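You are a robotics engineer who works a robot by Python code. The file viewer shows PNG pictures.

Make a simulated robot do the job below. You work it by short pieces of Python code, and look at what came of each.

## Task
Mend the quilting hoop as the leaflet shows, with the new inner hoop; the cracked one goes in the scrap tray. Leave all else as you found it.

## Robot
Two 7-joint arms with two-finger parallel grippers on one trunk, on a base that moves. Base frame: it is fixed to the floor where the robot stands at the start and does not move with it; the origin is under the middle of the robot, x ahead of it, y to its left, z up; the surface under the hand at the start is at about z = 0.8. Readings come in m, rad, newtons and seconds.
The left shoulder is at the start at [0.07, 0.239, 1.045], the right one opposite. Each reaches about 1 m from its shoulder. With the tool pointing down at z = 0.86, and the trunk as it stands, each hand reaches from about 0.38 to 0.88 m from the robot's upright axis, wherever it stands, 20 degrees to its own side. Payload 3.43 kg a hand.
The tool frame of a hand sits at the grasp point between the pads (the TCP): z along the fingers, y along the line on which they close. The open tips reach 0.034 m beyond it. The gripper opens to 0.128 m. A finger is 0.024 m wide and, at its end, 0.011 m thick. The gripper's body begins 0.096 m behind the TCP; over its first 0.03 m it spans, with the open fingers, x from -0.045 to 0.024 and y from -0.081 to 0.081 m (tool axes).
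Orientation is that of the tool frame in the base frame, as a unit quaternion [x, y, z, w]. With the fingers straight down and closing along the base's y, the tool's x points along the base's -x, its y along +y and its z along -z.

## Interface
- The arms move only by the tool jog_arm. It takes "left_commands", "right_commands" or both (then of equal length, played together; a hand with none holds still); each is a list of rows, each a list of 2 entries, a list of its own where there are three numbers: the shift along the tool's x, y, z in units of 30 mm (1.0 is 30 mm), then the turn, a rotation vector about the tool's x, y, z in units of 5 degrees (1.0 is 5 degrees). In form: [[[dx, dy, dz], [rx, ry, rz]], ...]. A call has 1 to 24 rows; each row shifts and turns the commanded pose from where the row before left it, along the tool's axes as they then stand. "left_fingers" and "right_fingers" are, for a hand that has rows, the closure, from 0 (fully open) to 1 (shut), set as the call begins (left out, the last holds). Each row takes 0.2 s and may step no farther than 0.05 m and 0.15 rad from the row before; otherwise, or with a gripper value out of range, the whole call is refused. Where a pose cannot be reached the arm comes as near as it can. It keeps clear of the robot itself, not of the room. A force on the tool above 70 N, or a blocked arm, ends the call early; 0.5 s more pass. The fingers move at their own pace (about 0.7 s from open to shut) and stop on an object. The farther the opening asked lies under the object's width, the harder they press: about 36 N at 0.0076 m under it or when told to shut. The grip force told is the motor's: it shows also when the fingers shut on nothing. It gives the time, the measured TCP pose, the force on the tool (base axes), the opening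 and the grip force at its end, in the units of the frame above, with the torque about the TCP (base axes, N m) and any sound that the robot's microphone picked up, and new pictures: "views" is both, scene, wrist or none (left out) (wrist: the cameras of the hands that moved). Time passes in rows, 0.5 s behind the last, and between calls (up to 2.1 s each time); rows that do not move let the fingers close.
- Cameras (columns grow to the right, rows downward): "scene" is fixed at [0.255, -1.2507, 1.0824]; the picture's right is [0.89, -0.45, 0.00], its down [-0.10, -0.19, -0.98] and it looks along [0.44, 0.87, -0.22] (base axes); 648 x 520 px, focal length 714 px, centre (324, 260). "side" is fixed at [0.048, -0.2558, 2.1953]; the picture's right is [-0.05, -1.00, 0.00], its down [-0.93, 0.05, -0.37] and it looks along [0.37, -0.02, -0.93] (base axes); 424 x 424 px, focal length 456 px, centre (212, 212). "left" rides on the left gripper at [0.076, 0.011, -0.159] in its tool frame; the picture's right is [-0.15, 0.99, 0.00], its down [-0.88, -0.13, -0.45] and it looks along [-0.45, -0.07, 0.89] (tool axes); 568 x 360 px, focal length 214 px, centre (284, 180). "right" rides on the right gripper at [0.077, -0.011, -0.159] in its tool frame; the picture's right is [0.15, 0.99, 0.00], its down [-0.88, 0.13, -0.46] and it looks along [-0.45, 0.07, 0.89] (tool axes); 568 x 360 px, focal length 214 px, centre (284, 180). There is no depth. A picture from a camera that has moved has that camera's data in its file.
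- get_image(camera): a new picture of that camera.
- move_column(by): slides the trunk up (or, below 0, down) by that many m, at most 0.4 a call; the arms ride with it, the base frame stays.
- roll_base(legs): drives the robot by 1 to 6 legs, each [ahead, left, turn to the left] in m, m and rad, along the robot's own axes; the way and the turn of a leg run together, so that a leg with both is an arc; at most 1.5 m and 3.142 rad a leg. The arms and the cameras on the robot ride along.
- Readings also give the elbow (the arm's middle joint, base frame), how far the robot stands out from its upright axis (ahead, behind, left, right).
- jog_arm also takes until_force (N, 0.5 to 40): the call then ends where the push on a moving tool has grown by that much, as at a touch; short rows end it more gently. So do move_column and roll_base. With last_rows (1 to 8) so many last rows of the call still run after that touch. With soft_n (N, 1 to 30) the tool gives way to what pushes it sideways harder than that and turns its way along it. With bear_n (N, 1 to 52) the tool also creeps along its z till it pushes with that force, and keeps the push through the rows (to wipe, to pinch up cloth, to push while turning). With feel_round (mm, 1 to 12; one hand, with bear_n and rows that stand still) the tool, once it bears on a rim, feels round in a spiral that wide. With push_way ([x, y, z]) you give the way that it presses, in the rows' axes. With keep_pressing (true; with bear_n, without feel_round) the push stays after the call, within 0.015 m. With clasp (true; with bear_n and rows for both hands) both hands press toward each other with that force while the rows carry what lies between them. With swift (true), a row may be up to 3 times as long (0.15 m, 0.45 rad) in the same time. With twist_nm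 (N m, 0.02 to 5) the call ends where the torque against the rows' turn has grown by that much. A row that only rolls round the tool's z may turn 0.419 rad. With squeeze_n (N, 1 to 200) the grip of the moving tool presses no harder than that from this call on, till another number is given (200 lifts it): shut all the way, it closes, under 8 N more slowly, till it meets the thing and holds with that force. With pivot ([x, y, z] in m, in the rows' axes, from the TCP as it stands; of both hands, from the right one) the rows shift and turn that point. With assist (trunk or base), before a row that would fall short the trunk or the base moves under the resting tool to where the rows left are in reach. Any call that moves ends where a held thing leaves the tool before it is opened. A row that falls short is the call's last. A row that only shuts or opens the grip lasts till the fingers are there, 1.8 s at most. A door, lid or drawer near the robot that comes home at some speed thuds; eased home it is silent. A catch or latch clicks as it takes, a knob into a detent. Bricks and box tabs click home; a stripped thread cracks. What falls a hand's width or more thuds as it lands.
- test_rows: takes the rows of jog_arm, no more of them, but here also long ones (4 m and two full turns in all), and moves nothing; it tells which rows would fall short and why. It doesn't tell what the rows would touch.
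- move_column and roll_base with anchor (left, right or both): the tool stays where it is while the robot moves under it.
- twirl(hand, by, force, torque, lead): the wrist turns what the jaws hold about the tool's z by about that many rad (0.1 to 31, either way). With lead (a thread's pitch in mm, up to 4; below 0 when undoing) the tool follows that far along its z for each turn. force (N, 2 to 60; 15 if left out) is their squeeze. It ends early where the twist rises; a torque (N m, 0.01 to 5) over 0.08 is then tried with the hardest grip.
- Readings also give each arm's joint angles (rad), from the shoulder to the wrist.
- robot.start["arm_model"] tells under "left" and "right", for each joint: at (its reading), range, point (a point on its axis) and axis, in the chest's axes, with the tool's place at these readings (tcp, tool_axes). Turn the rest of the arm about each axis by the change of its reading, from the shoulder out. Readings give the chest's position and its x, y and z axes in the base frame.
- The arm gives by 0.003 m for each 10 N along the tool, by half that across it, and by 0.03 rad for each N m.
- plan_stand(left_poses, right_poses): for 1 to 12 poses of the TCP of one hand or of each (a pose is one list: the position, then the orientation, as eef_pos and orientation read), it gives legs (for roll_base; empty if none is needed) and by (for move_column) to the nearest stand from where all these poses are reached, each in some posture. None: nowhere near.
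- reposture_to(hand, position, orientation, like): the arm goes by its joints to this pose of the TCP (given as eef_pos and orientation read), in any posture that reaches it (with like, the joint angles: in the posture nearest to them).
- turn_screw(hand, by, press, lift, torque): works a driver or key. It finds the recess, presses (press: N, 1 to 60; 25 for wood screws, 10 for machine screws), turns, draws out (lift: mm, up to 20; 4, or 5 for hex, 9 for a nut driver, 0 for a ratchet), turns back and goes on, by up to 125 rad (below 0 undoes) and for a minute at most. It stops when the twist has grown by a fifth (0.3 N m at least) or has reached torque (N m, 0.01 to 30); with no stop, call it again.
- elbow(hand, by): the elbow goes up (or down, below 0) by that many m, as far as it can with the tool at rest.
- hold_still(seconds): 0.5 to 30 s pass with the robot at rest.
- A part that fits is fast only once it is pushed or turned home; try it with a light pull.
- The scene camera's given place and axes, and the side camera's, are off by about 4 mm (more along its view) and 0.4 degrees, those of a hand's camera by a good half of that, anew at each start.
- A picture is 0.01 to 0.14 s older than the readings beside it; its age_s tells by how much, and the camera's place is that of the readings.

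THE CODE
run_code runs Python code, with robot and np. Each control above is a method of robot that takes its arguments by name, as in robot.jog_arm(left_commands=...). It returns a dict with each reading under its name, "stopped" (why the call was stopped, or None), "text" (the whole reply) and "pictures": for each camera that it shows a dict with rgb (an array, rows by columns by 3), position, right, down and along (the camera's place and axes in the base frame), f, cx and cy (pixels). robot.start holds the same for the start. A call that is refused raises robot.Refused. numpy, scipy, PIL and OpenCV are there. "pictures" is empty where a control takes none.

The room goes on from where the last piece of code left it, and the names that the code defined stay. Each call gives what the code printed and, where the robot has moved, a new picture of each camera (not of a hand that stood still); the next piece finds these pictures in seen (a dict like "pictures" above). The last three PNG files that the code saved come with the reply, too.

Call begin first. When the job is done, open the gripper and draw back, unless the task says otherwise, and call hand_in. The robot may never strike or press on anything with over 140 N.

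Request:
begin()

```text
The code runs in /workdir/runs/start0.
time_s: 0.0
left_eef_pos: [0.7054, 0.2221, 0.9495]
left_orientation: [0.0, 1.0, 0.0, -0.001]
left_force: [-0.9, -0.4, 0.7]
left_ft_torque: [-0.02, 0.0, 0.0]
left_gripper_width: 0.1281
left_gripper_force: 0.2
left_joint angles: [1.539, 0.49, -1.087, 1.319, 1.412, -2.014, 0.785]
left_elbow: [0.4646, 0.4154, 1.0479]
right_eef_pos: [0.3903, -0.208, 0.98]
right_orientation: [0.0, 1.0, -0.001, -0.001]
right_force: [0.9, 0.1, 0.4]
right_ft_torque: [-0.02, -0.01, -0.02]
right_gripper_width: 0.1281
right_gripper_force: 0.1
right_joint angles: [1.566, 0.735, -0.929, 2.363, -1.089, 2.007, -1.407]
right_elbow: [0.4039, -0.5084, 1.0632]
trunk travel left (down, up): [-0.525, 0.415]
robot x, y, heading: [-0.0009, -0.0037, 0.003]
stands out: [0.764, 0.299, 0.503, 0.591]
chest position: [0.0047, 0.0012, 1.0453]
chest axes: [[1.0, 0.0, -0.0044], [0.0, 1.0, 0.0002], [0.0044, -0.0002, 1.0]]
at 0 s; pictures: scene, right, left, side
```

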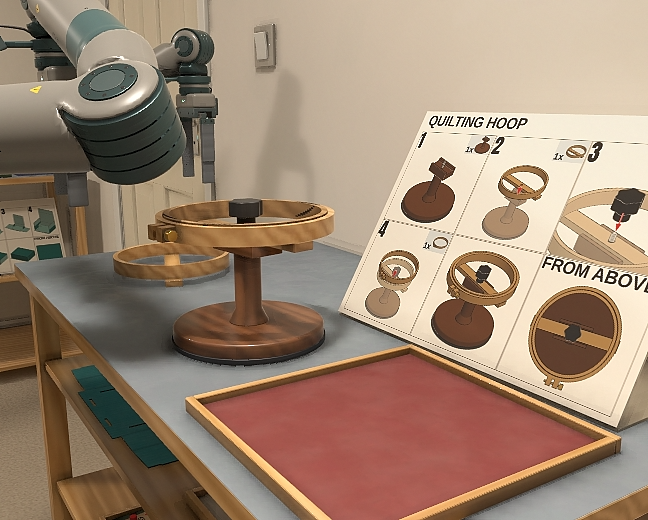

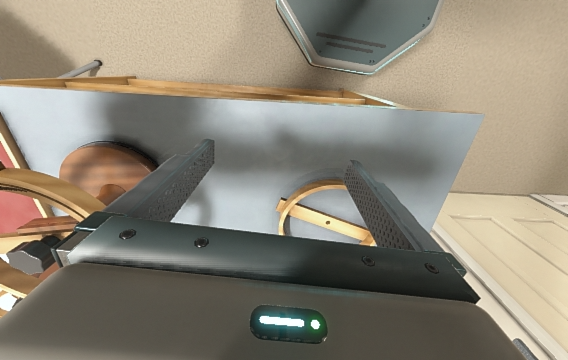

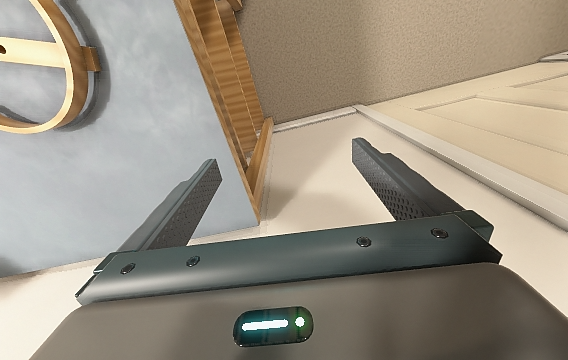

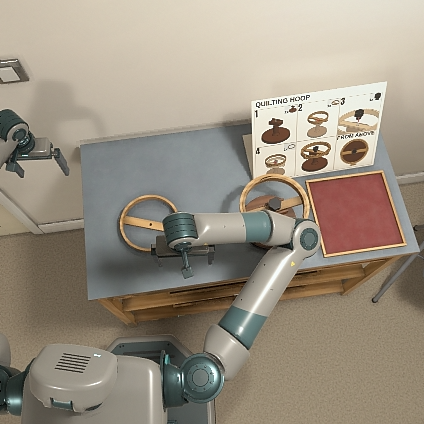

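```python
from PIL import Image
import cv2
st=robot.start
print(st.keys())
for k,p in st['pictures'].items():
    print(k,{a:(np.round(b,4) if a!='rgb' else b.shape) for a,b in p.items()})
def crop(p,box,s,name):
    im=Image.fromarray(p['rgb']).crop(box)
    im=im.resize((int(im.width*s),int(im.height*s)),Image.LANCZOS); im.save(name)
P=st['pictures']
crop(P['scene'],(330,100,648,430),3.5,'a.png')
crop(P['scene'],(100,170,350,380),4.5,'b.png')
crop(P['side'],(230,70,424,270),5,'c.png')
print(st['arm_model'])
```

```text
dict_keys(['stopped', 'text', 'time_s', 'left_eef_pos', 'left_orientation', 'left_force', 'left_ft_torque', 'left_gripper_width', 'left_gripper_force', 'left_joint angles', 'left_elbow', 'right_eef_pos', 'right_orientation', 'right_force', 'right_ft_torque', 'right_gripper_width', 'right_gripper_force', 'right_joint angles', 'right_elbow', 'trunk travel left (down, up)', 'robot x, y, heading', 'stands out', 'chest position', 'chest axes', 'pictures', 'arm_model'])
scene {'position': array([ 0.255 , -1.2507,  1.0824]), 'right': array([ 0.8914, -0.4533,  0.    ]), 'down': array([-0.0989, -0.1945, -0.9759]), 'along': array([ 0.4424,  0.8699, -0.2182]), 'f': np.float64(714.3), 'cx': np.float64(324.0), 'cy': np.float64(260.0), 'age_s': np.float64(0.047), 'rgb': (520, 648, 3)}
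right {'position': array([ 0.315 , -0.22  ,  1.1384]), 'right': array([-0.1465,  0.9892,  0.0011]), 'down': array([0.8805, 0.13  , 0.4559]), 'along': array([ 0.4508,  0.0678, -0.8901]), 'f': np.float64(214.0), 'cx': np.float64(284.0), 'cy': np.float64(180.0), 'age_s': np.float64(0.042), 'rgb': (360, 568, 3)}
left {'position': array([0.6298, 0.2324, 1.1078]), 'right': array([ 1.466e-01,  9.892e-01, -8.000e-04]), 'down': array([ 0.8812, -0.1302,  0.4545]), 'along': array([ 0.4494, -0.0674, -0.8907]), 'f': np.float64(214.0), 'cx': np.float64(284.0), 'cy': np.float64(180.0), 'age_s': np.float64(0.04), 'rgb': (360, 568, 3)}
side {'position': array([ 0.048 , -0.2558,  2.1953]), 'right': array([-0.0549, -0.9985,  0.    ]), 'down': array([-0.9277,  0.051 , -0.3698]), 'along': array([ 0.3693, -0.0203, -0.9291]), 'f': np.float64(455.8), 'cx': np.float64(212.0), 'cy': np.float64(212.0), 'age_s': np.float64(0.04), 'rgb': (424, 424, 3)}
{'left': {'at': [1.53921, 0.49044, -1.08699, 1.31912, 1.41249, -2.01376, 0.78522], 'range': [[-1.15192, 2.96706], [-0.40143, 2.56563], [-2.56563, 2.56563], [0.03491, 2.51327], [-2.86234, 2.86234], [-2.00713, 2.00713], [-3.00197, 3.00197]], 'point': [[0.0654, 0.1635, 0.0006], [0.0654, 0.2397, 0.0006], [0.1788, 0.3002, -0.0025], [0.4572, 0.416, 0.0051], [0.55, 0.3684, 0.0473], [0.6955, 0.2222, 0.1465], [0.696, 0.2222, 0.0915]], 'axis': [[0.0, -1.0, 0.0002], [0.0272, 0.0002, 0.9996], [-0.8818, -0.471, 0.0241], [0.1949, -0.4105, -0.8908], [-0.6356, 0.6389, -0.4335], [-0.707, -0.7072, -0.0057], [-0.0079, -0.0002, 1.0]], 'slides': [False, False, False, False, False, False, False], 'tcp': [0.6974, 0.2222, -0.0895], 'tool_axes': [[-1.0, 0.0001, -0.0079], [0.0001, 1.0, 0.0002], [0.0079, 0.0002, -1.0]]}, 'right': {'at': [1.56573, 0.73513, -0.92782, 2.36265, -1.08978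, 2.00713, -1.40708], 'range': [[-1.15192, 2.96706], [-0.40143, 2.56563], [-2.56563, 2.56563], [0.03491, 2.51327], [-2.86234, 2.86234], [-2.00713, 2.00713], [-3.00197, 3.00197]], 'point': [[0.0654, -0.1631, 0.0007], [0.0654, -0.2392, 0.0007], [0.1608, -0.3254, 0.0007], [0.4007, -0.5072, 0.0201], [0.414, -0.4124, 0.0793], [0.3796, -0.2077, 0.1757], [0.38, -0.2077, 0.1207]], 'axis': [[0.0, -1.0, 0.0002], [-0.0007, -0.0002, -1.0], [0.7417, -0.6707, -0.0004], [-0.4015, -0.4445, 0.8007], [-0.1505, 0.8944, 0.4211], [-0.9867, -0.1626, -0.0072], [0.0073, -0.0004, -1.0]], 'slides': [False, False, False, False, False, False, False], 'tcp': [0.3813, -0.2078, -0.0603], 'tool_axes': [[-1.0, 0.0004, -0.0073], [0.0004, 1.0, -0.0004], [0.0073, -0.0004, -1.0]]}}
at 0 s; pictures: a.png, b.png, c.png
```

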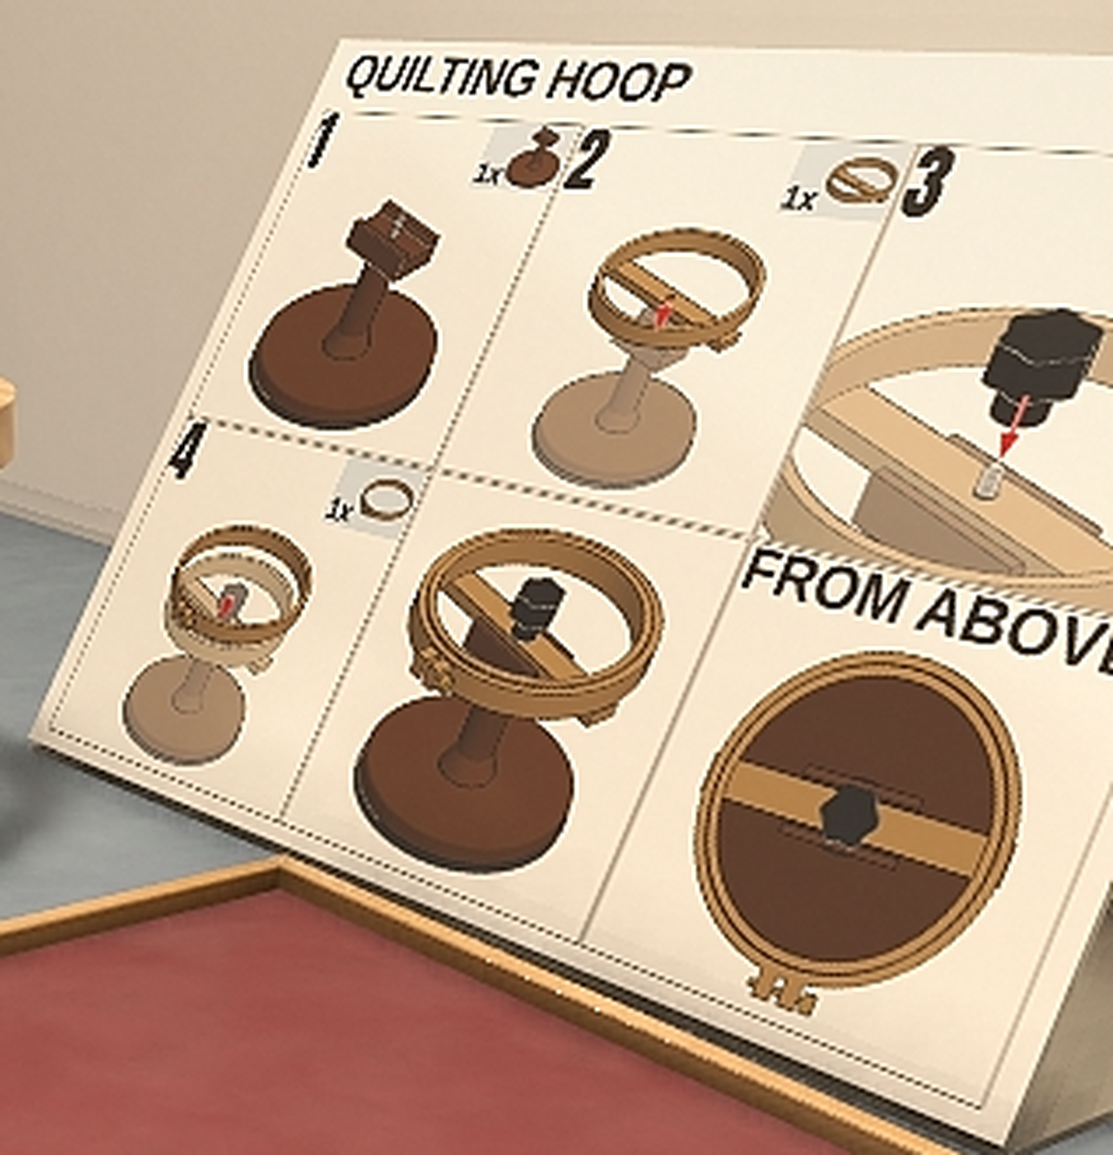

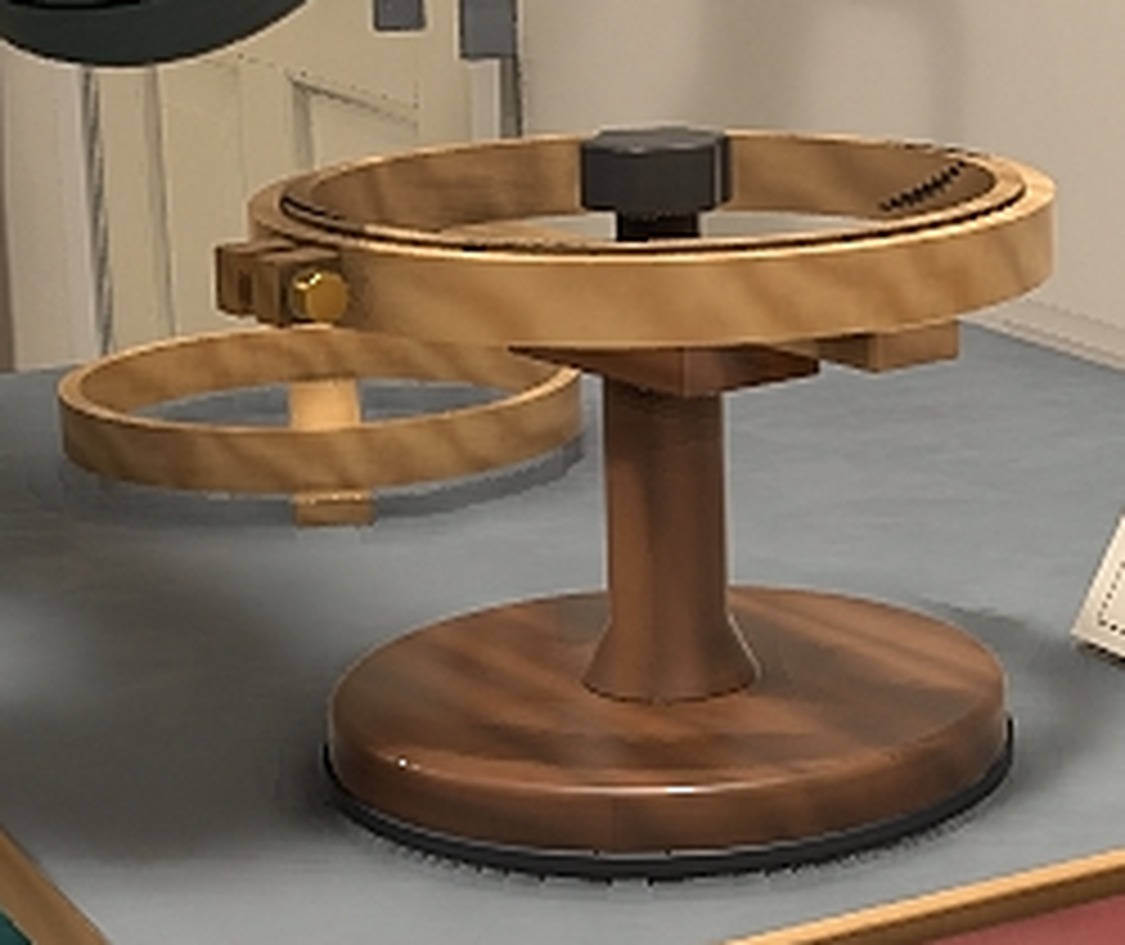

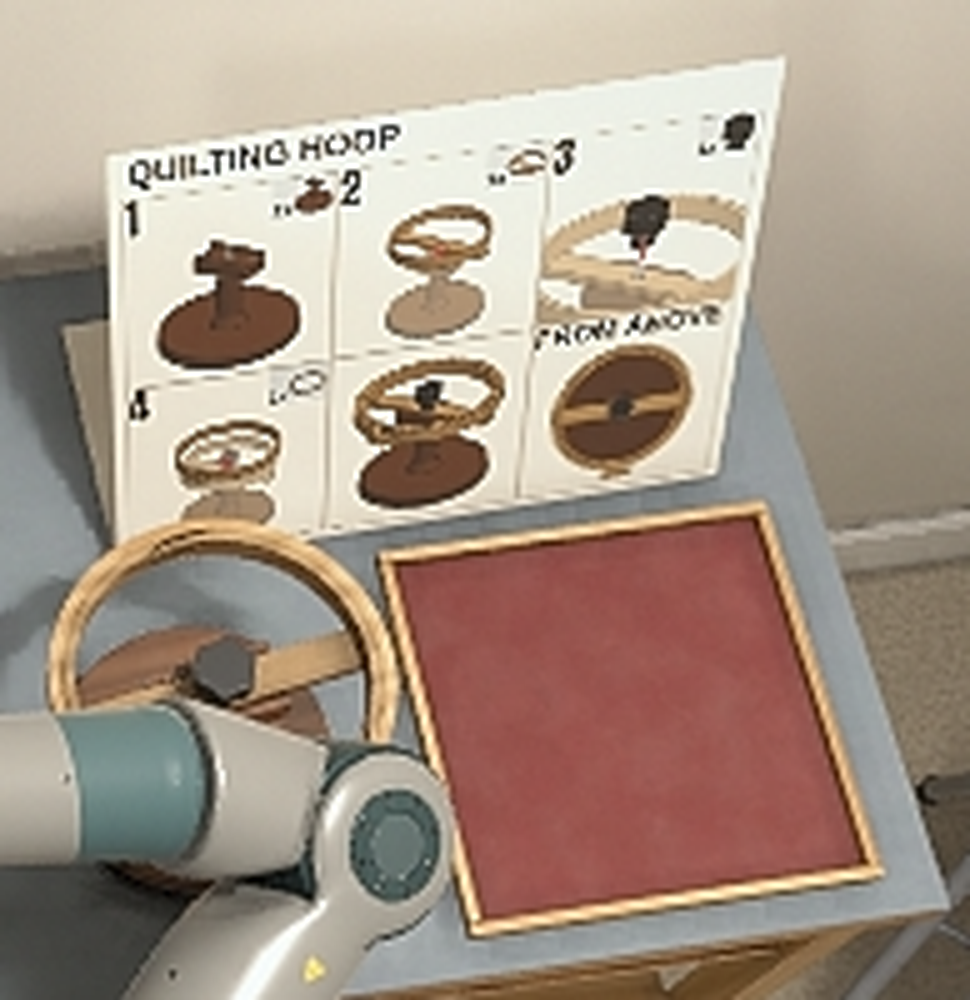

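```python
from scipy.spatial.transform import Rotation as Rot
np.set_printoptions(precision=4,suppress=True)
def ray(p,u,v):
    d=np.array(p['along'])+np.array(p['right'])*(u-p['cx'])/p['f']+np.array(p['down'])*(v-p['cy'])/p['f']
    return np.array(p['position']),d/np.linalg.norm(d)
def onz(p,u,v,z):
    o,d=ray(p,u,v); return o+d*(z-o[2])/d[2]
def tri(*obs):
    A=np.zeros((3,3));b=np.zeros(3);rs=[]
    for p,u,v in obs:
        o,d=ray(p,u,v);M=np.eye(3)-np.outer(d,d);A+=M;b+=M@o;rs.append((o,M))
    x=np.linalg.solve(A,b)
    return x,[round(float(np.linalg.norm(M@(x-o))),4) for o,M in rs]
def proj(p,X):
    X=np.asarray(X,float)-np.array(p['position'])
    z=X@np.array(p['along'])
    return np.stack([p['cx']+p['f']*(X@np.array(p['right']))/z,p['cy']+p['f']*(X@np.array(p['down']))/z],-1)
print('knob',tri((P['side'],274.4,204),(P['scene'],245.6,200.7)))
print('tray c',tri((P['side'],230+378/5,70+553/5),(P['scene'],411,346)))
print('tray c',tri((P['side'],230+472/5,70+935/5),(P['scene'],186,399)))
print('tray c',tri((P['side'],230+768/5,70+503/5),(P['scene'],621,437)))
print('tray c4',onz(P['side'],230+885/5,70+875/5,0.815))
print('new hole',tri((P['side'],150,224),(P['right'],328,222),(P['left'],2,49)))
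for uv in [(80,143),(88,299),(418,251),(382,133)]:
    print('table',onz(P['side'],*uv,0.8))
print('table corner',tri((P['side'],88,299),(P['scene'],14,265),(P['right'],485,114)))
print('table corner',tri((P['side'],80,143),(P['left'],259,224)))
print('leaflet',tri((P['side'],230+108/5,70+157/5),(P['scene'],427,111)))
crop(P['side'],(70,130,270,310),5,'a.png')
crop(P['right'],(0,100,284,360),4,'b.png')
crop(P['left'],(0,0,200,160),5,'c.png')
```

```text
knob (array([ 0.551 , -0.4659,  0.9674]), [0.0002, 0.0002])
tray c (array([ 0.6945, -0.6065,  0.8093]), [0.0006, 0.0006])
tray c (array([ 0.4258, -0.6312,  0.8079]), [0.0018, 0.0018])
tray c (array([ 0.7188, -0.8767,  0.8104]), [0.0014, 0.0014])
tray c4 [ 0.4504 -0.8966  0.815 ]
new hole (array([ 0.5612, -0.0913,  0.8131]), [0.009, 0.008, 0.0029])
table [0.888  0.1615 0.8   ]
table [0.3371 0.1086 0.8   ]
table [ 0.433  -0.9343  0.8   ]
table [ 0.87   -0.9035  0.8   ]
table corner (array([0.3306, 0.1063, 0.7945]), [0.0082, 0.0058, 0.0052])
table corner (array([0.8713, 0.1548, 0.8094]), [0.0097, 0.0097])
leaflet (array([ 0.8395, -0.416 ,  1.0681]), [0.0003, 0.0003])
at 0 s; pictures: a.png, b.png, c.png
```

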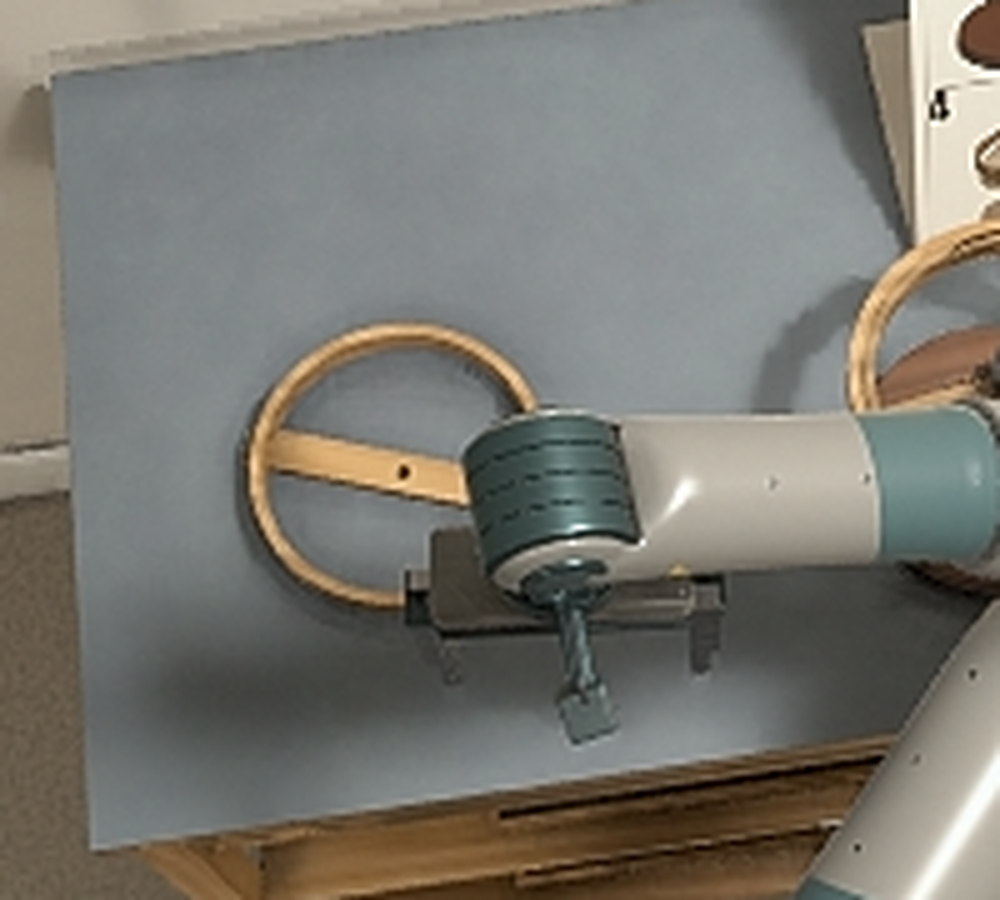

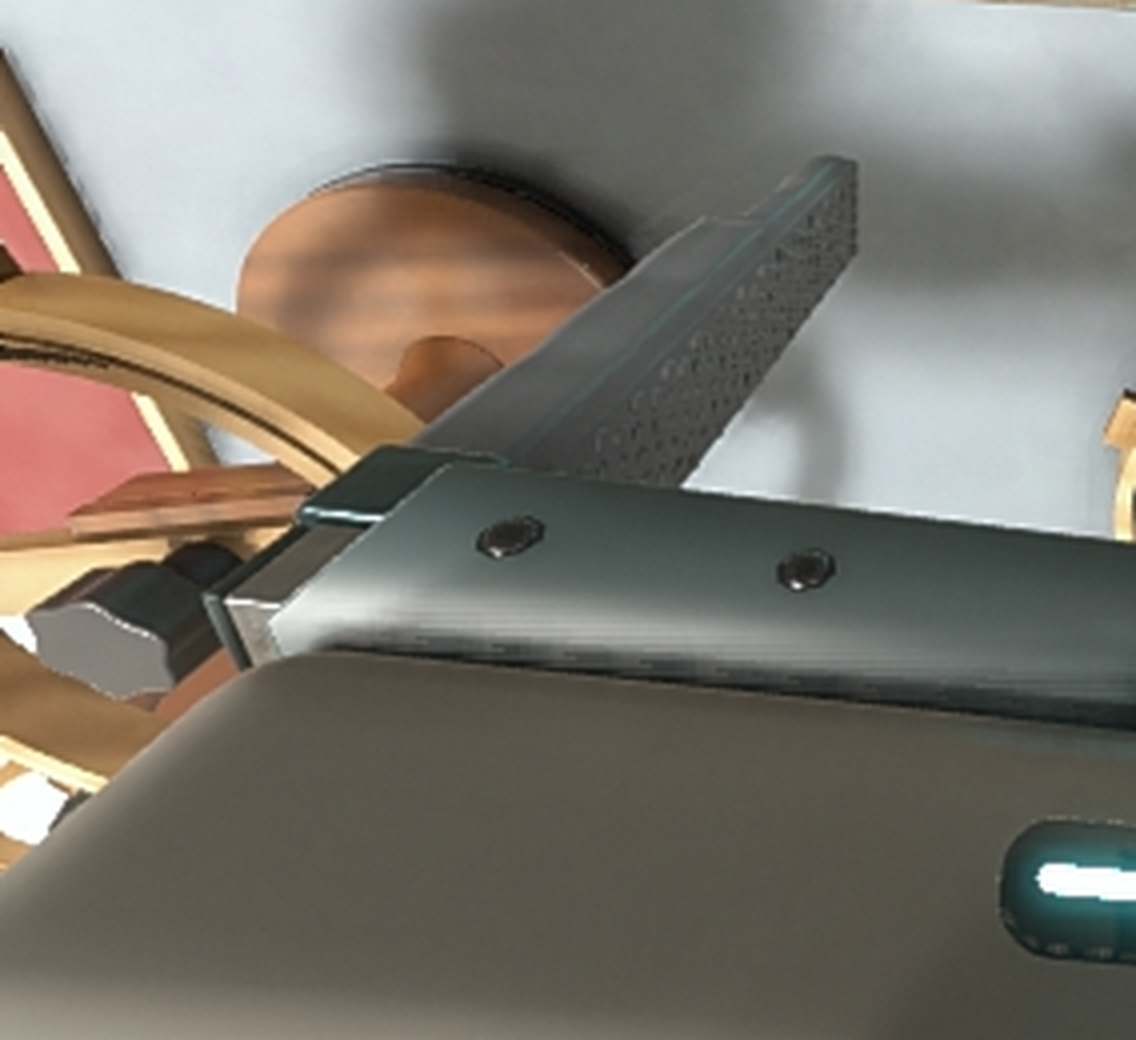

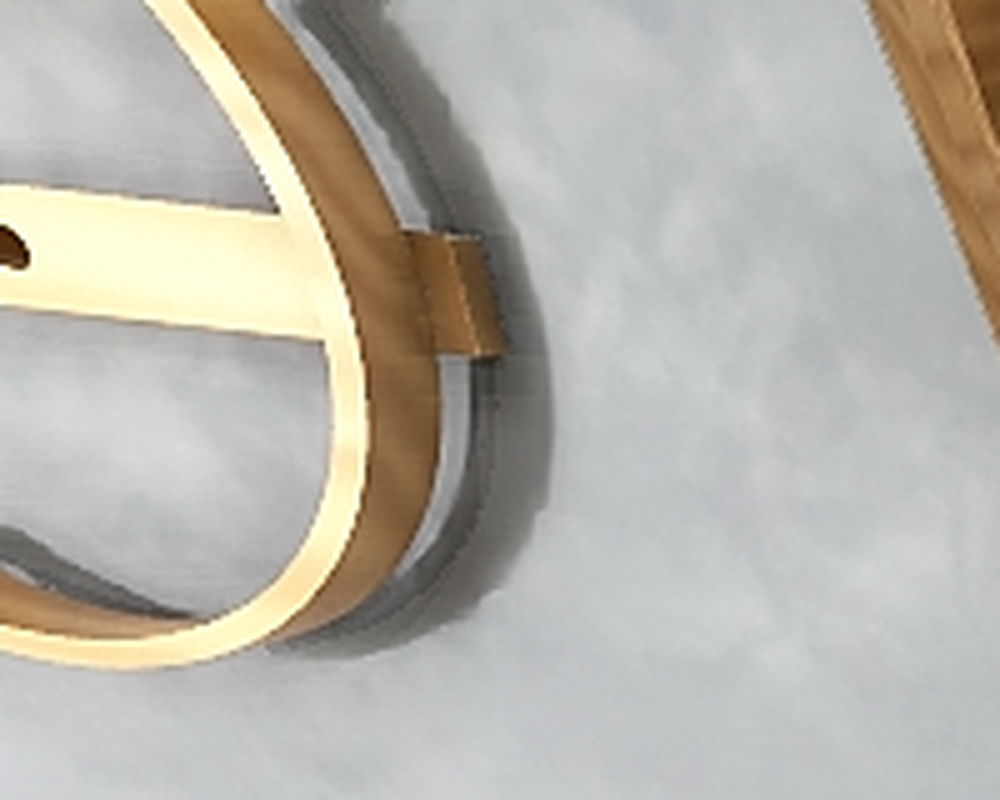

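```python
S={}
def upd(r,show=True):
    for k,v in r.items():
        if k not in('pictures','text'): S[k]=v
    if show:
        if r.get('stopped'): print('STOPPED:',r['stopped'])
    return r
upd(st)
def pose(h): return np.array(S[h+'_eef_pos']),Rot.from_quat(S[h+'_orientation'])
def rep(h=None):
    for a in ([h] if h else ['left','right']):
        p,R=pose(a);M=R.as_matrix()
        print(a,'p',p,'z',M[:,2],'y',M[:,1],'F',S[a+'_force'],'T',S[a+'_ft_torque'],'w',S[a+'_gripper_width'],'g',S[a+'_gripper_force'],'\n   q',S[a+'_joint angles'],'elb',S[a+'_elbow'])
r=upd(robot.move_column(by=0.2));print(r['text'])
r=upd(robot.roll_base(legs=[[0,-0.32,0]]));print(r['text'])
```

```text
time_s: 3.0
left_eef_pos: [0.706, 0.223, 1.1477]
left_orientation: [0.0, 1.0, 0.001, -0.002]
left_force: [0.9, -0.9, 1.3]
left_ft_torque: [-0.01, -0.01, -0.04]
left_gripper_width: 0.1281
left_gripper_force: 0.0
left_joint angles: [1.536, 0.492, -1.087, 1.321, 1.412, -2.014, 0.787]
left_elbow: [0.4625, 0.4183, 1.2496]
right_eef_pos: [0.3901, -0.2078, 1.1789]
right_orientation: [0.0, 1.0, -0.001, -0.002]
right_force: [0.5, 0.0, -0.4]
right_ft_torque: [0.0, 0.01, -0.01]
right_gripper_width: 0.1281
right_gripper_force: 0.1
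right_joint angles: [1.56, 0.737, -0.93, 2.367, -1.093, 2.005, -1.407]
right_elbow: [0.4058, -0.5051, 1.2634]
trunk travel left (down, up): [-0.725, 0.215]
robot x, y, heading: [-0.0009, -0.0037, 0.003]
stands out: [0.765, 0.299, 0.503, 0.592]
chest position: [0.0049, 0.0004, 1.246]
chest axes: [[1.0, 0.0, -0.0045], [0.0, 1.0, 0.0002], [0.0045, -0.0002, 1.0]]
time_s: 5.7
left_eef_pos: [0.7054, -0.0978, 1.1488]
left_orientation: [0.0, 1.0, 0.001, -0.002]
left_force: [-1.3, 1.4, 0.4]
left_ft_torque: [0.0, 0.03, 0.0]
left_gripper_width: 0.1281
left_gripper_force: 0.1
left_joint angles: [1.536, 0.49, -1.086, 1.323, 1.412, -2.014, 0.787]
left_elbow: [0.4614, 0.0945, 1.2463]
right_eef_pos: [0.3917, -0.5274, 1.1812]
right_orientation: [0.0, 1.0, 0.0, -0.001]
right_force: [0.5, -0.3, 0.3]
right_ft_torque: [0.01, 0.0, 0.01]
right_gripper_width: 0.1281
right_gripper_force: 0.1
right_joint angles: [1.564, 0.737, -0.929, 2.365, -1.091, 2.005, -1.407]
right_elbow: [0.4042, -0.8278, 1.2641]
trunk travel left (down, up): [-0.726, 0.214]
robot x, y, heading: [-0.001, -0.3191, 0.004]
stands out: [0.765, 0.299, 0.502, 0.593]
chest position: [0.0059, -0.3203, 1.2439]
chest axes: [[1.0, 0.0001, -0.0044], [-0.0001, 1.0, 0.001], [0.0044, -0.001, 1.0]]
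at 6 s; pictures: scene, right, left, side
```

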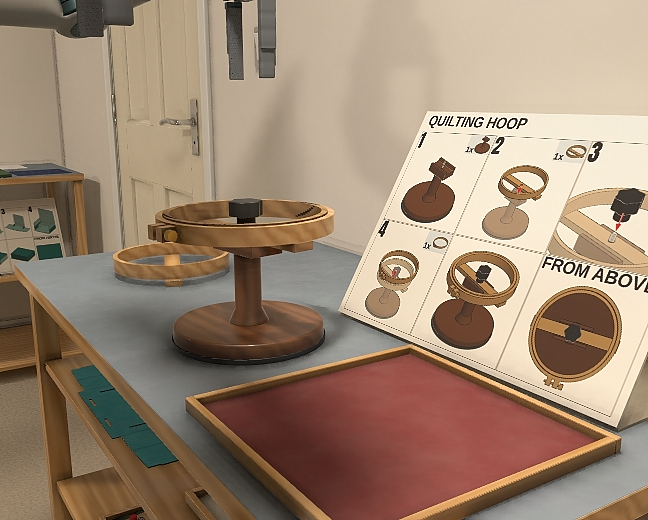

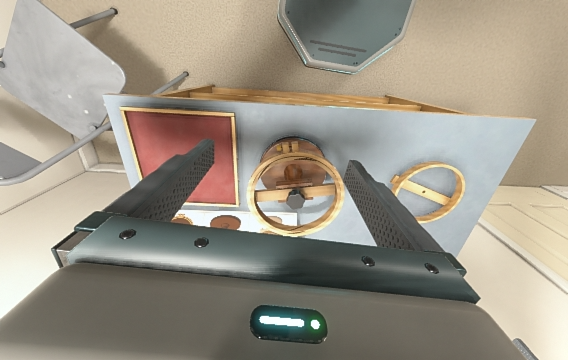

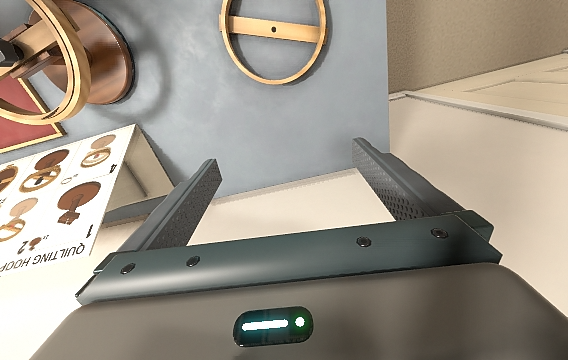

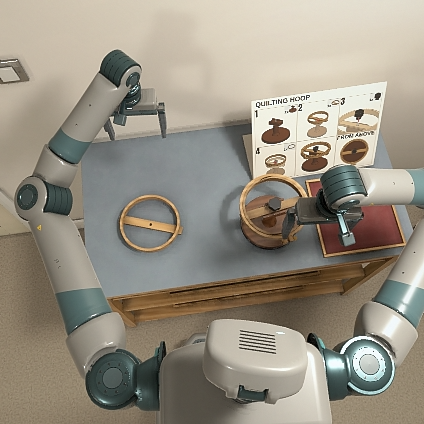

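```python
def down(yaw=0):
    # fingers down, yaw in degrees about base z from the start orientation
    return Rot.from_euler('z',yaw,degrees=True)*Rot.from_quat([0,1,0,0])
def mkrows(p0,R0,p1,R1,step=0.03,astep=0.12,nmin=1):
    p1=np.asarray(p1,float)
    rv=(R0.inv()*R1).as_rotvec()
    n=max(nmin,int(np.ceil(np.linalg.norm(p1-p0)/step)),int(np.ceil(np.linalg.norm(rv)/astep)))
    rows=[];R=R0
    for i in range(n):
        d=R.inv().apply((p1-p0)/n)
        rows.append([(d/0.03).tolist(),(np.degrees(rv/n)/5).tolist()])
        R=R*Rot.from_rotvec(rv/n)
    return rows
ZR=[[0,0,0],[0,0,0]]
def jog(h,rows,fingers=None,**kw):
    r=None
    for i in range(0,len(rows),24):
        a={h+'_commands':rows[i:i+24]}
        if fingers is not None: a[h+'_fingers']=fingers
        r=upd(robot.jog_arm(**a,**kw))
        for l in r['text'].split('\n'):
            if not any(l.startswith(x) for x in('time_s','left_','right_','trunk','robot x','stands','chest')): print('  >',l)
        if r['stopped']: break
    return r
def goto(h,p=None,R=None,step=0.03,astep=0.12,fingers=None,nmin=1,**kw):
    p0,R0=pose(h)
    if p is None:p=p0
    if R is None:R=R0
    return jog(h,mkrows(p0,R0,p,R,step,astep,nmin),fingers,**kw)
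def rel(h,d,step=0.03,**kw):
    p0,R0=pose(h);return goto(h,p0+np.array(d),R0,step,**kw)
def test(h,p,R):
    p0,R0=pose(h)
    r=robot.test_rows(**{h+'_commands':mkrows(p0,R0,p,R,0.06,0.3)});print(r['text'])
def pic(c):
    r=robot.get_image(camera=c);return r['pictures'][c]
I0=dict(seen)
goto('right',[0.55,-0.466,1.04],down(0));rep('right')
pr=pic('right');crop(pr,(130,0,450,260),3.6,'a.png')
```

```text
> right joints allow a turn about the tool's z of: [4.712, -1.047]
right p [ 0.5486 -0.4661  1.0397] z [-0.004 -0.002 -1.   ] y [-0.     1.    -0.002] F [-0.5, 0.7, 0.1] T [-0.01, 0.03, -0.02] w 0.1281 g 0.1 
   q [1.553, 0.632, -1.456, 1.972, -1.545, 1.672, -1.801] elb [0.434, -0.7862, 1.2473]
at 8 s; pictures: scene, right, side, a.png
```

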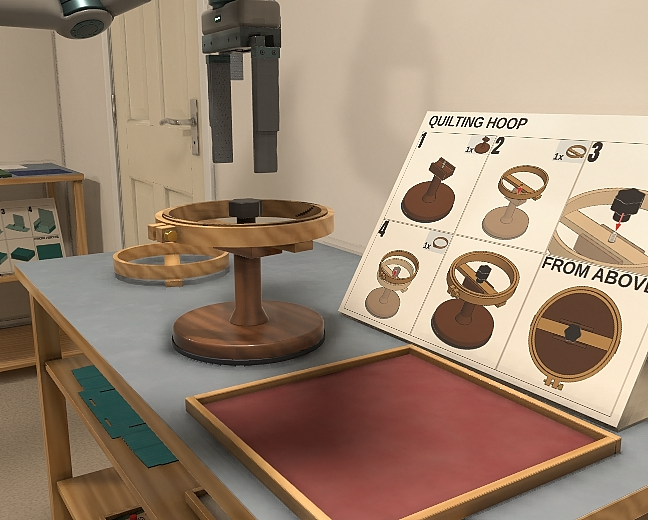

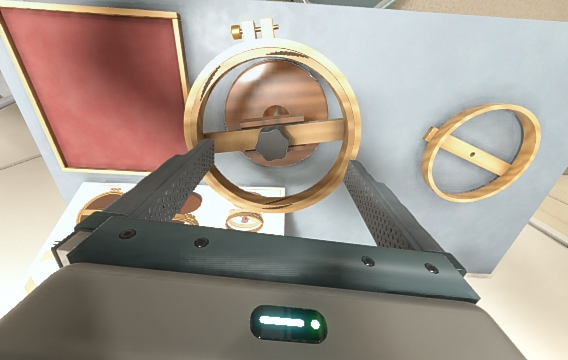

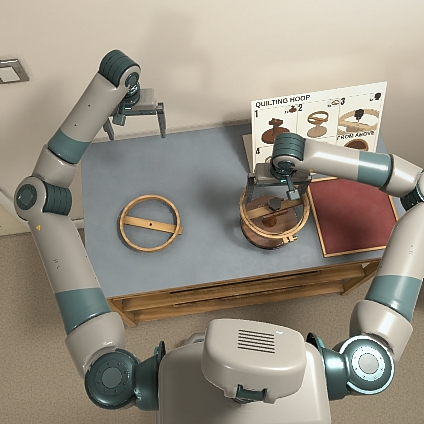

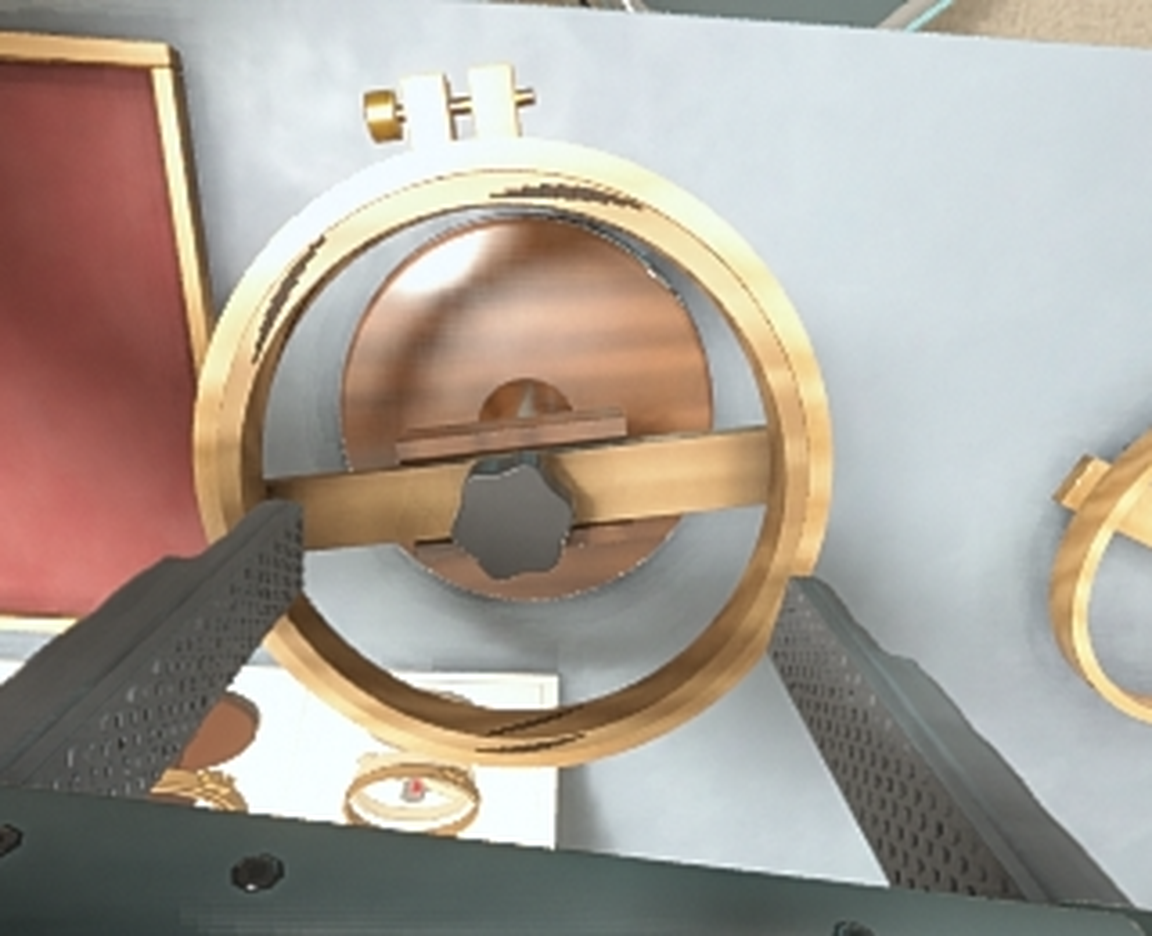

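```python
from PIL import ImageDraw
def ortho(p,c,z,half=0.13,n=1040,name=None,grid=0.02):
    # picture up = +x, picture left = +y
    s=2*half/n
    jj,ii=np.meshgrid(np.arange(n),np.arange(n))
    X=np.stack([c[0]+half-(ii+.5)*s,c[1]+half-(jj+.5)*s,np.full(ii.shape,z)],-1)
    uv=proj(p,X)-0.5
    im=cv2.remap(np.ascontiguousarray(p['rgb']),uv[...,0].astype('f4'),uv[...,1].astype('f4'),cv2.INTER_CUBIC)
    if name:
        I=Image.fromarray(im);d=ImageDraw.Draw(I,'RGBA')
        if grid:
            for x in np.arange(np.ceil((c[0]-half)/grid)*grid,c[0]+half,grid):
                i=(c[0]+half-x)/s;d.line([(0,i),(n,i)],fill=(0,0,255,60));d.text((2,i),'%.3f'%x,fill=(0,0,255,255))
            for y in np.arange(np.ceil((c[1]-half)/grid)*grid,c[1]+half,grid):
                j=(c[1]+half-y)/s;d.line([(j,0),(j,n)],fill=(0,0,255,60));d.text((j,2),'%.3f'%y,fill=(0,0,255,255))
        I.save(name)
    return im
V=[pr]
ortho(pr,[0.545,-0.466],0.955,name='a.png')
goto('right',[0.62,-0.466,1.03],down(0));rep('right')
V.append(pic('right'))
ortho(V[1],[0.545,-0.466],0.955,name='b.png')
crop(V[1],(130,0,450,260),3.6,'c.png')
```

```text
> right joints allow a turn about the tool's z of: [4.887, -0.873]
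right p [ 0.6187 -0.4662  1.0287] z [-0.002  0.006 -1.   ] y [0.    1.    0.006] F [-0.3, 0.2, 0.0] T [0.0, 0.01, 0.03] w 0.1281 g 0.1 
   q [1.538, 0.569, -1.463, 1.728, -1.587, 1.658, -1.984] elb [0.4461, -0.7646, 1.2359]
at 9 s; pictures: scene, right, side, a.png, b.png, c.png
```

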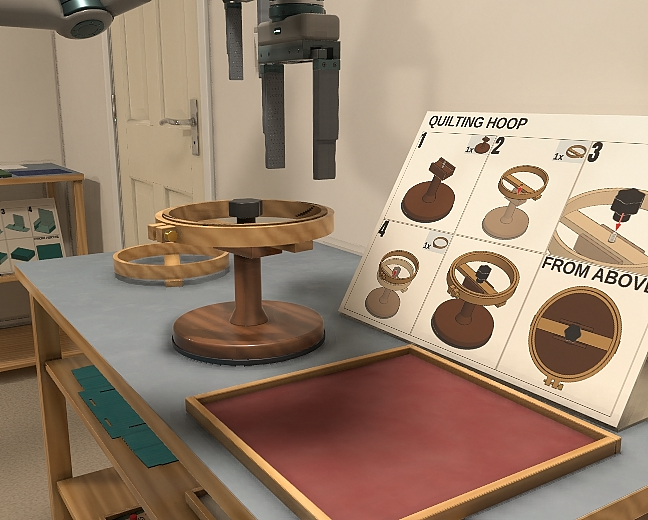

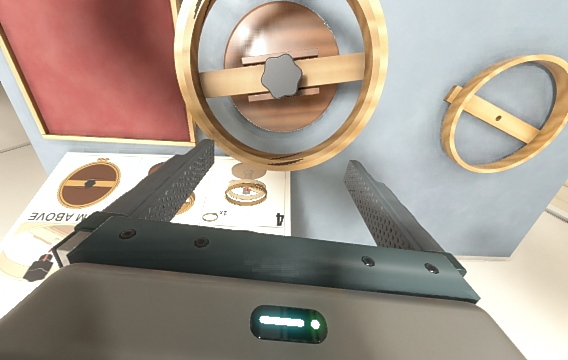

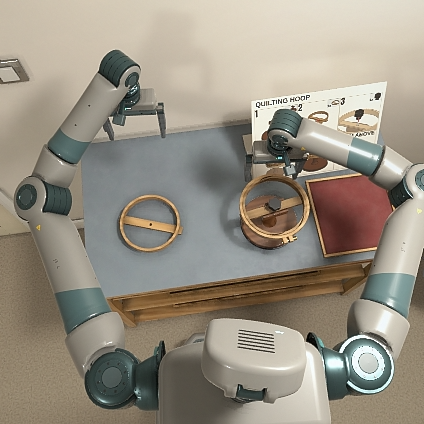

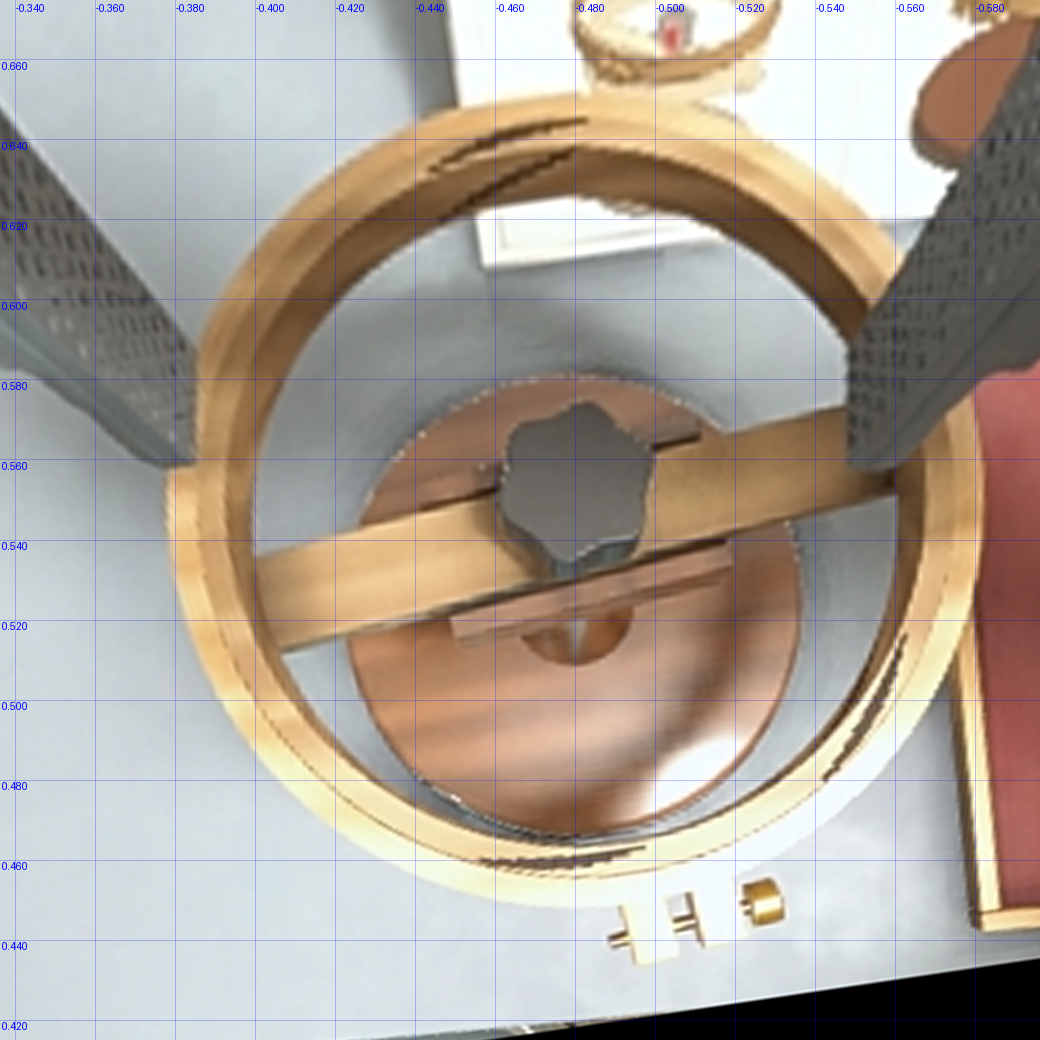

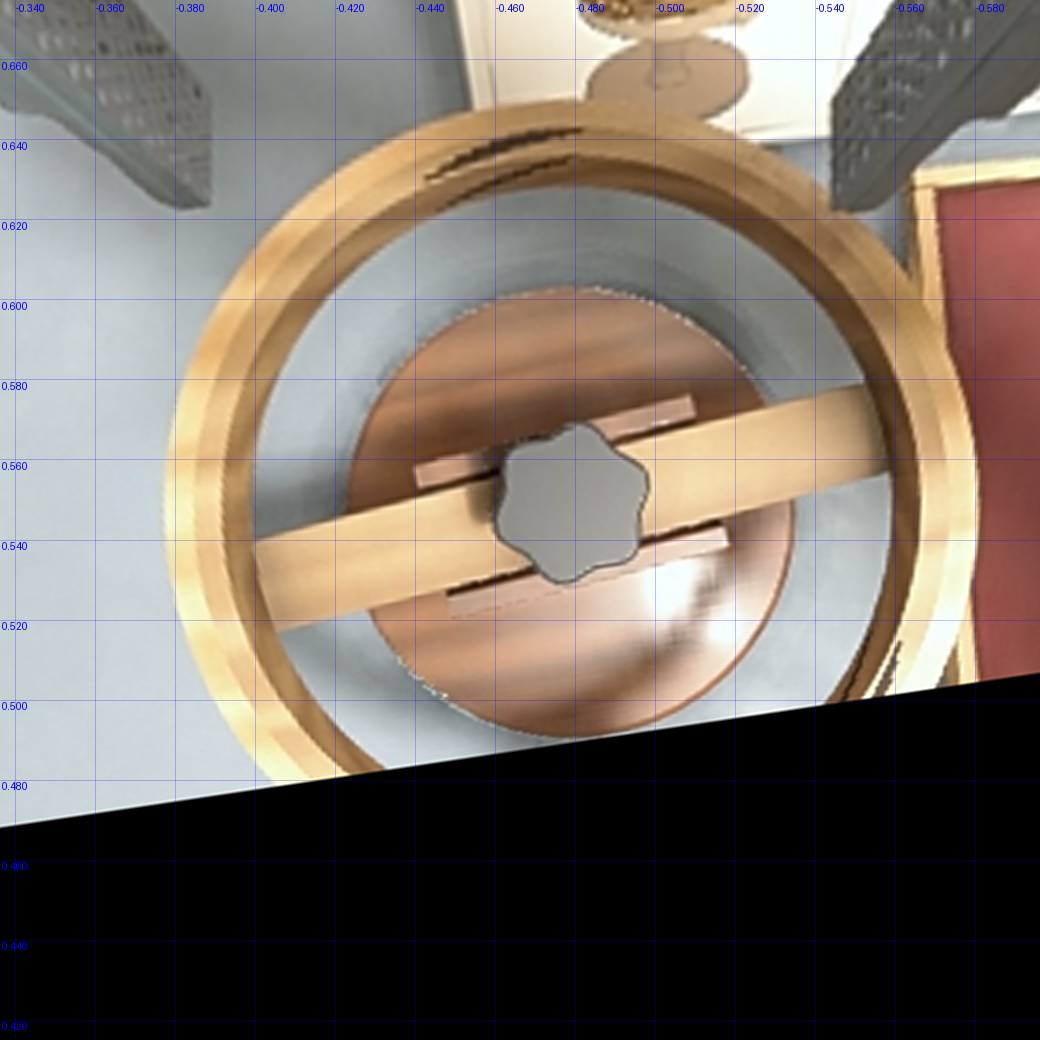

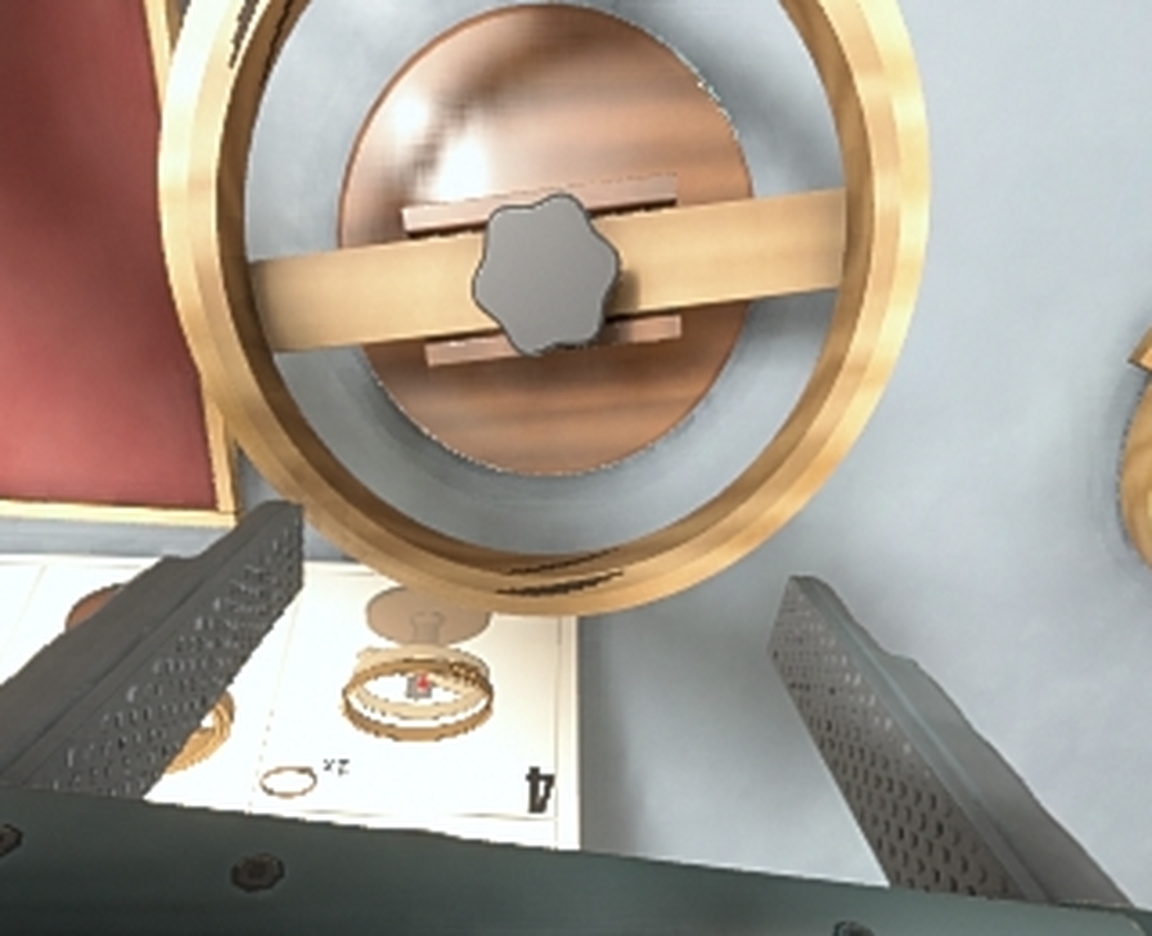

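```python
CMD={}
def sync(h): CMD[h]=pose(h)
def mv(h,p=None,R=None,step=0.03,astep=0.12,fingers=None,nmin=1,pad=0,quiet=False,**kw):
    p0,R0=CMD[h]
    if p is None:p=p0
    if R is None:R=R0
    p=np.array(p,float)
    r=jog(h,mkrows(p0,R0,p,R,step,astep,nmin)+[ZR]*pad,fingers,**kw)
    if r['stopped']: sync(h)
    else: CMD[h]=(p,R)
    pm,Rm=pose(h)
    if not quiet: print(h,'p',pm,'err mm',np.round((pm-p)*1e3,1),'rot err deg',np.round(np.degrees((Rm*R.inv()).as_rotvec()),2),'F',S[h+'_force'],'T',S[h+'_ft_torque'],'w',S[h+'_gripper_width'],'g',S[h+'_gripper_force'])
    return r
def mr(h,d,**kw): return mv(h,CMD[h][0]+np.array(d),None,**kw)
def shot(h):
    r=robot.get_image(camera=h);p=dict(r['pictures'][h]);p['tcp']=pose(h);p['cmd']=CMD.get(h);p['h']=h;return p
sync('right');sync('left')
CR=[]
for yaw,z in[(0,1.03),(-60,1.03),(-120,1.03),(-180,1.03),(-180,1.10),(-90,1.10),(0,1.10)]:
    mv('right',[0.549,-0.477,z],down(yaw),pad=1)
    CR.append(shot('right'))
ims=[ortho(p,[0.549,-0.477],0.967,half=0.04,n=320) for p in CR]
ims.append(np.zeros_like(ims[0]))
Image.fromarray(np.vstack([np.hstack(ims[:4]),np.hstack(ims[4:])])).save('a.png')
Image.fromarray(CR[3]['rgb']).resize((1136,720),Image.LANCZOS).save('b.png')
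```

```text
> right joints allow a turn about the tool's z of: [4.712, -1.047]
right p [ 0.5487 -0.476   1.0309] err mm [-0.3  1.   0.9] rot err deg [-0.23 -0.11 -0.11] F [0.2, -0.4, -0.5] T [-0.03, 0.0, -0.03] w 0.1281 g 0.1
  > right joints allow a turn about the tool's z of: [3.665, -2.094]
right p [ 0.5481 -0.477   1.0312] err mm [-0.9  0.   1.2] rot err deg [ 0.08 -0.31 -0.  ] F [-0.3, 0.9, 0.7] T [-0.01, 0.0, 0.01] w 0.1281 g 0.1
  > right joints allow a turn about the tool's z of: [2.618, -3.142]
right p [ 0.5485 -0.4765  1.0321] err mm [-0.5  0.5  2.1] rot err deg [-0.31  0.08 -0.16] F [-0.2, 0.5, -0.6] T [-0.01, 0.02, -0.01] w 0.1281 g 0.1
  > right joints allow a turn about the tool's z of: [1.571, -4.189]
right p [ 0.5483 -0.477   1.0319] err mm [-0.7  0.   1.9] rot err deg [-0.34 -0.23 -0.  ] F [-0.4, -1.2, -0.7] T [-0.01, 0.01, -0.01] w 0.1281 g 0.0
  > right joints allow a turn about the tool's z of: [1.745, -4.189]
right p [ 0.5478 -0.4747  1.1012] err mm [-1.2  2.3  1.2] rot err deg [-0.23 -0.34  0.11] F [0.2, 0.1, 0.1] T [-0.01, 0.03, 0.01] w 0.1281 g 0.0
  > right joints allow a turn about the tool's z of: [3.316, -2.618]
right p [ 0.5483 -0.4764  1.1021] err mm [-0.7  0.6  2.1] rot err deg [ 0.   -0.16 -0.32] F [-0.9, 0.7, 0.2] T [-0.02, -0.01, -0.02] w 0.1281 g 0.0
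  > right joints allow a turn about the tool's z of: [4.887, -1.047]
right p [ 0.5486 -0.4767  1.1024] err mm [-0.4  0.3  2.4] rot err deg [ 0.   -0.23  0.11] F [-0.1, -0.1, -0.5] T [0.02, 0.01, -0.05] w 0.1281 g 0.0
at 26 s; pictures: scene, right, side, a.png, b.png
```

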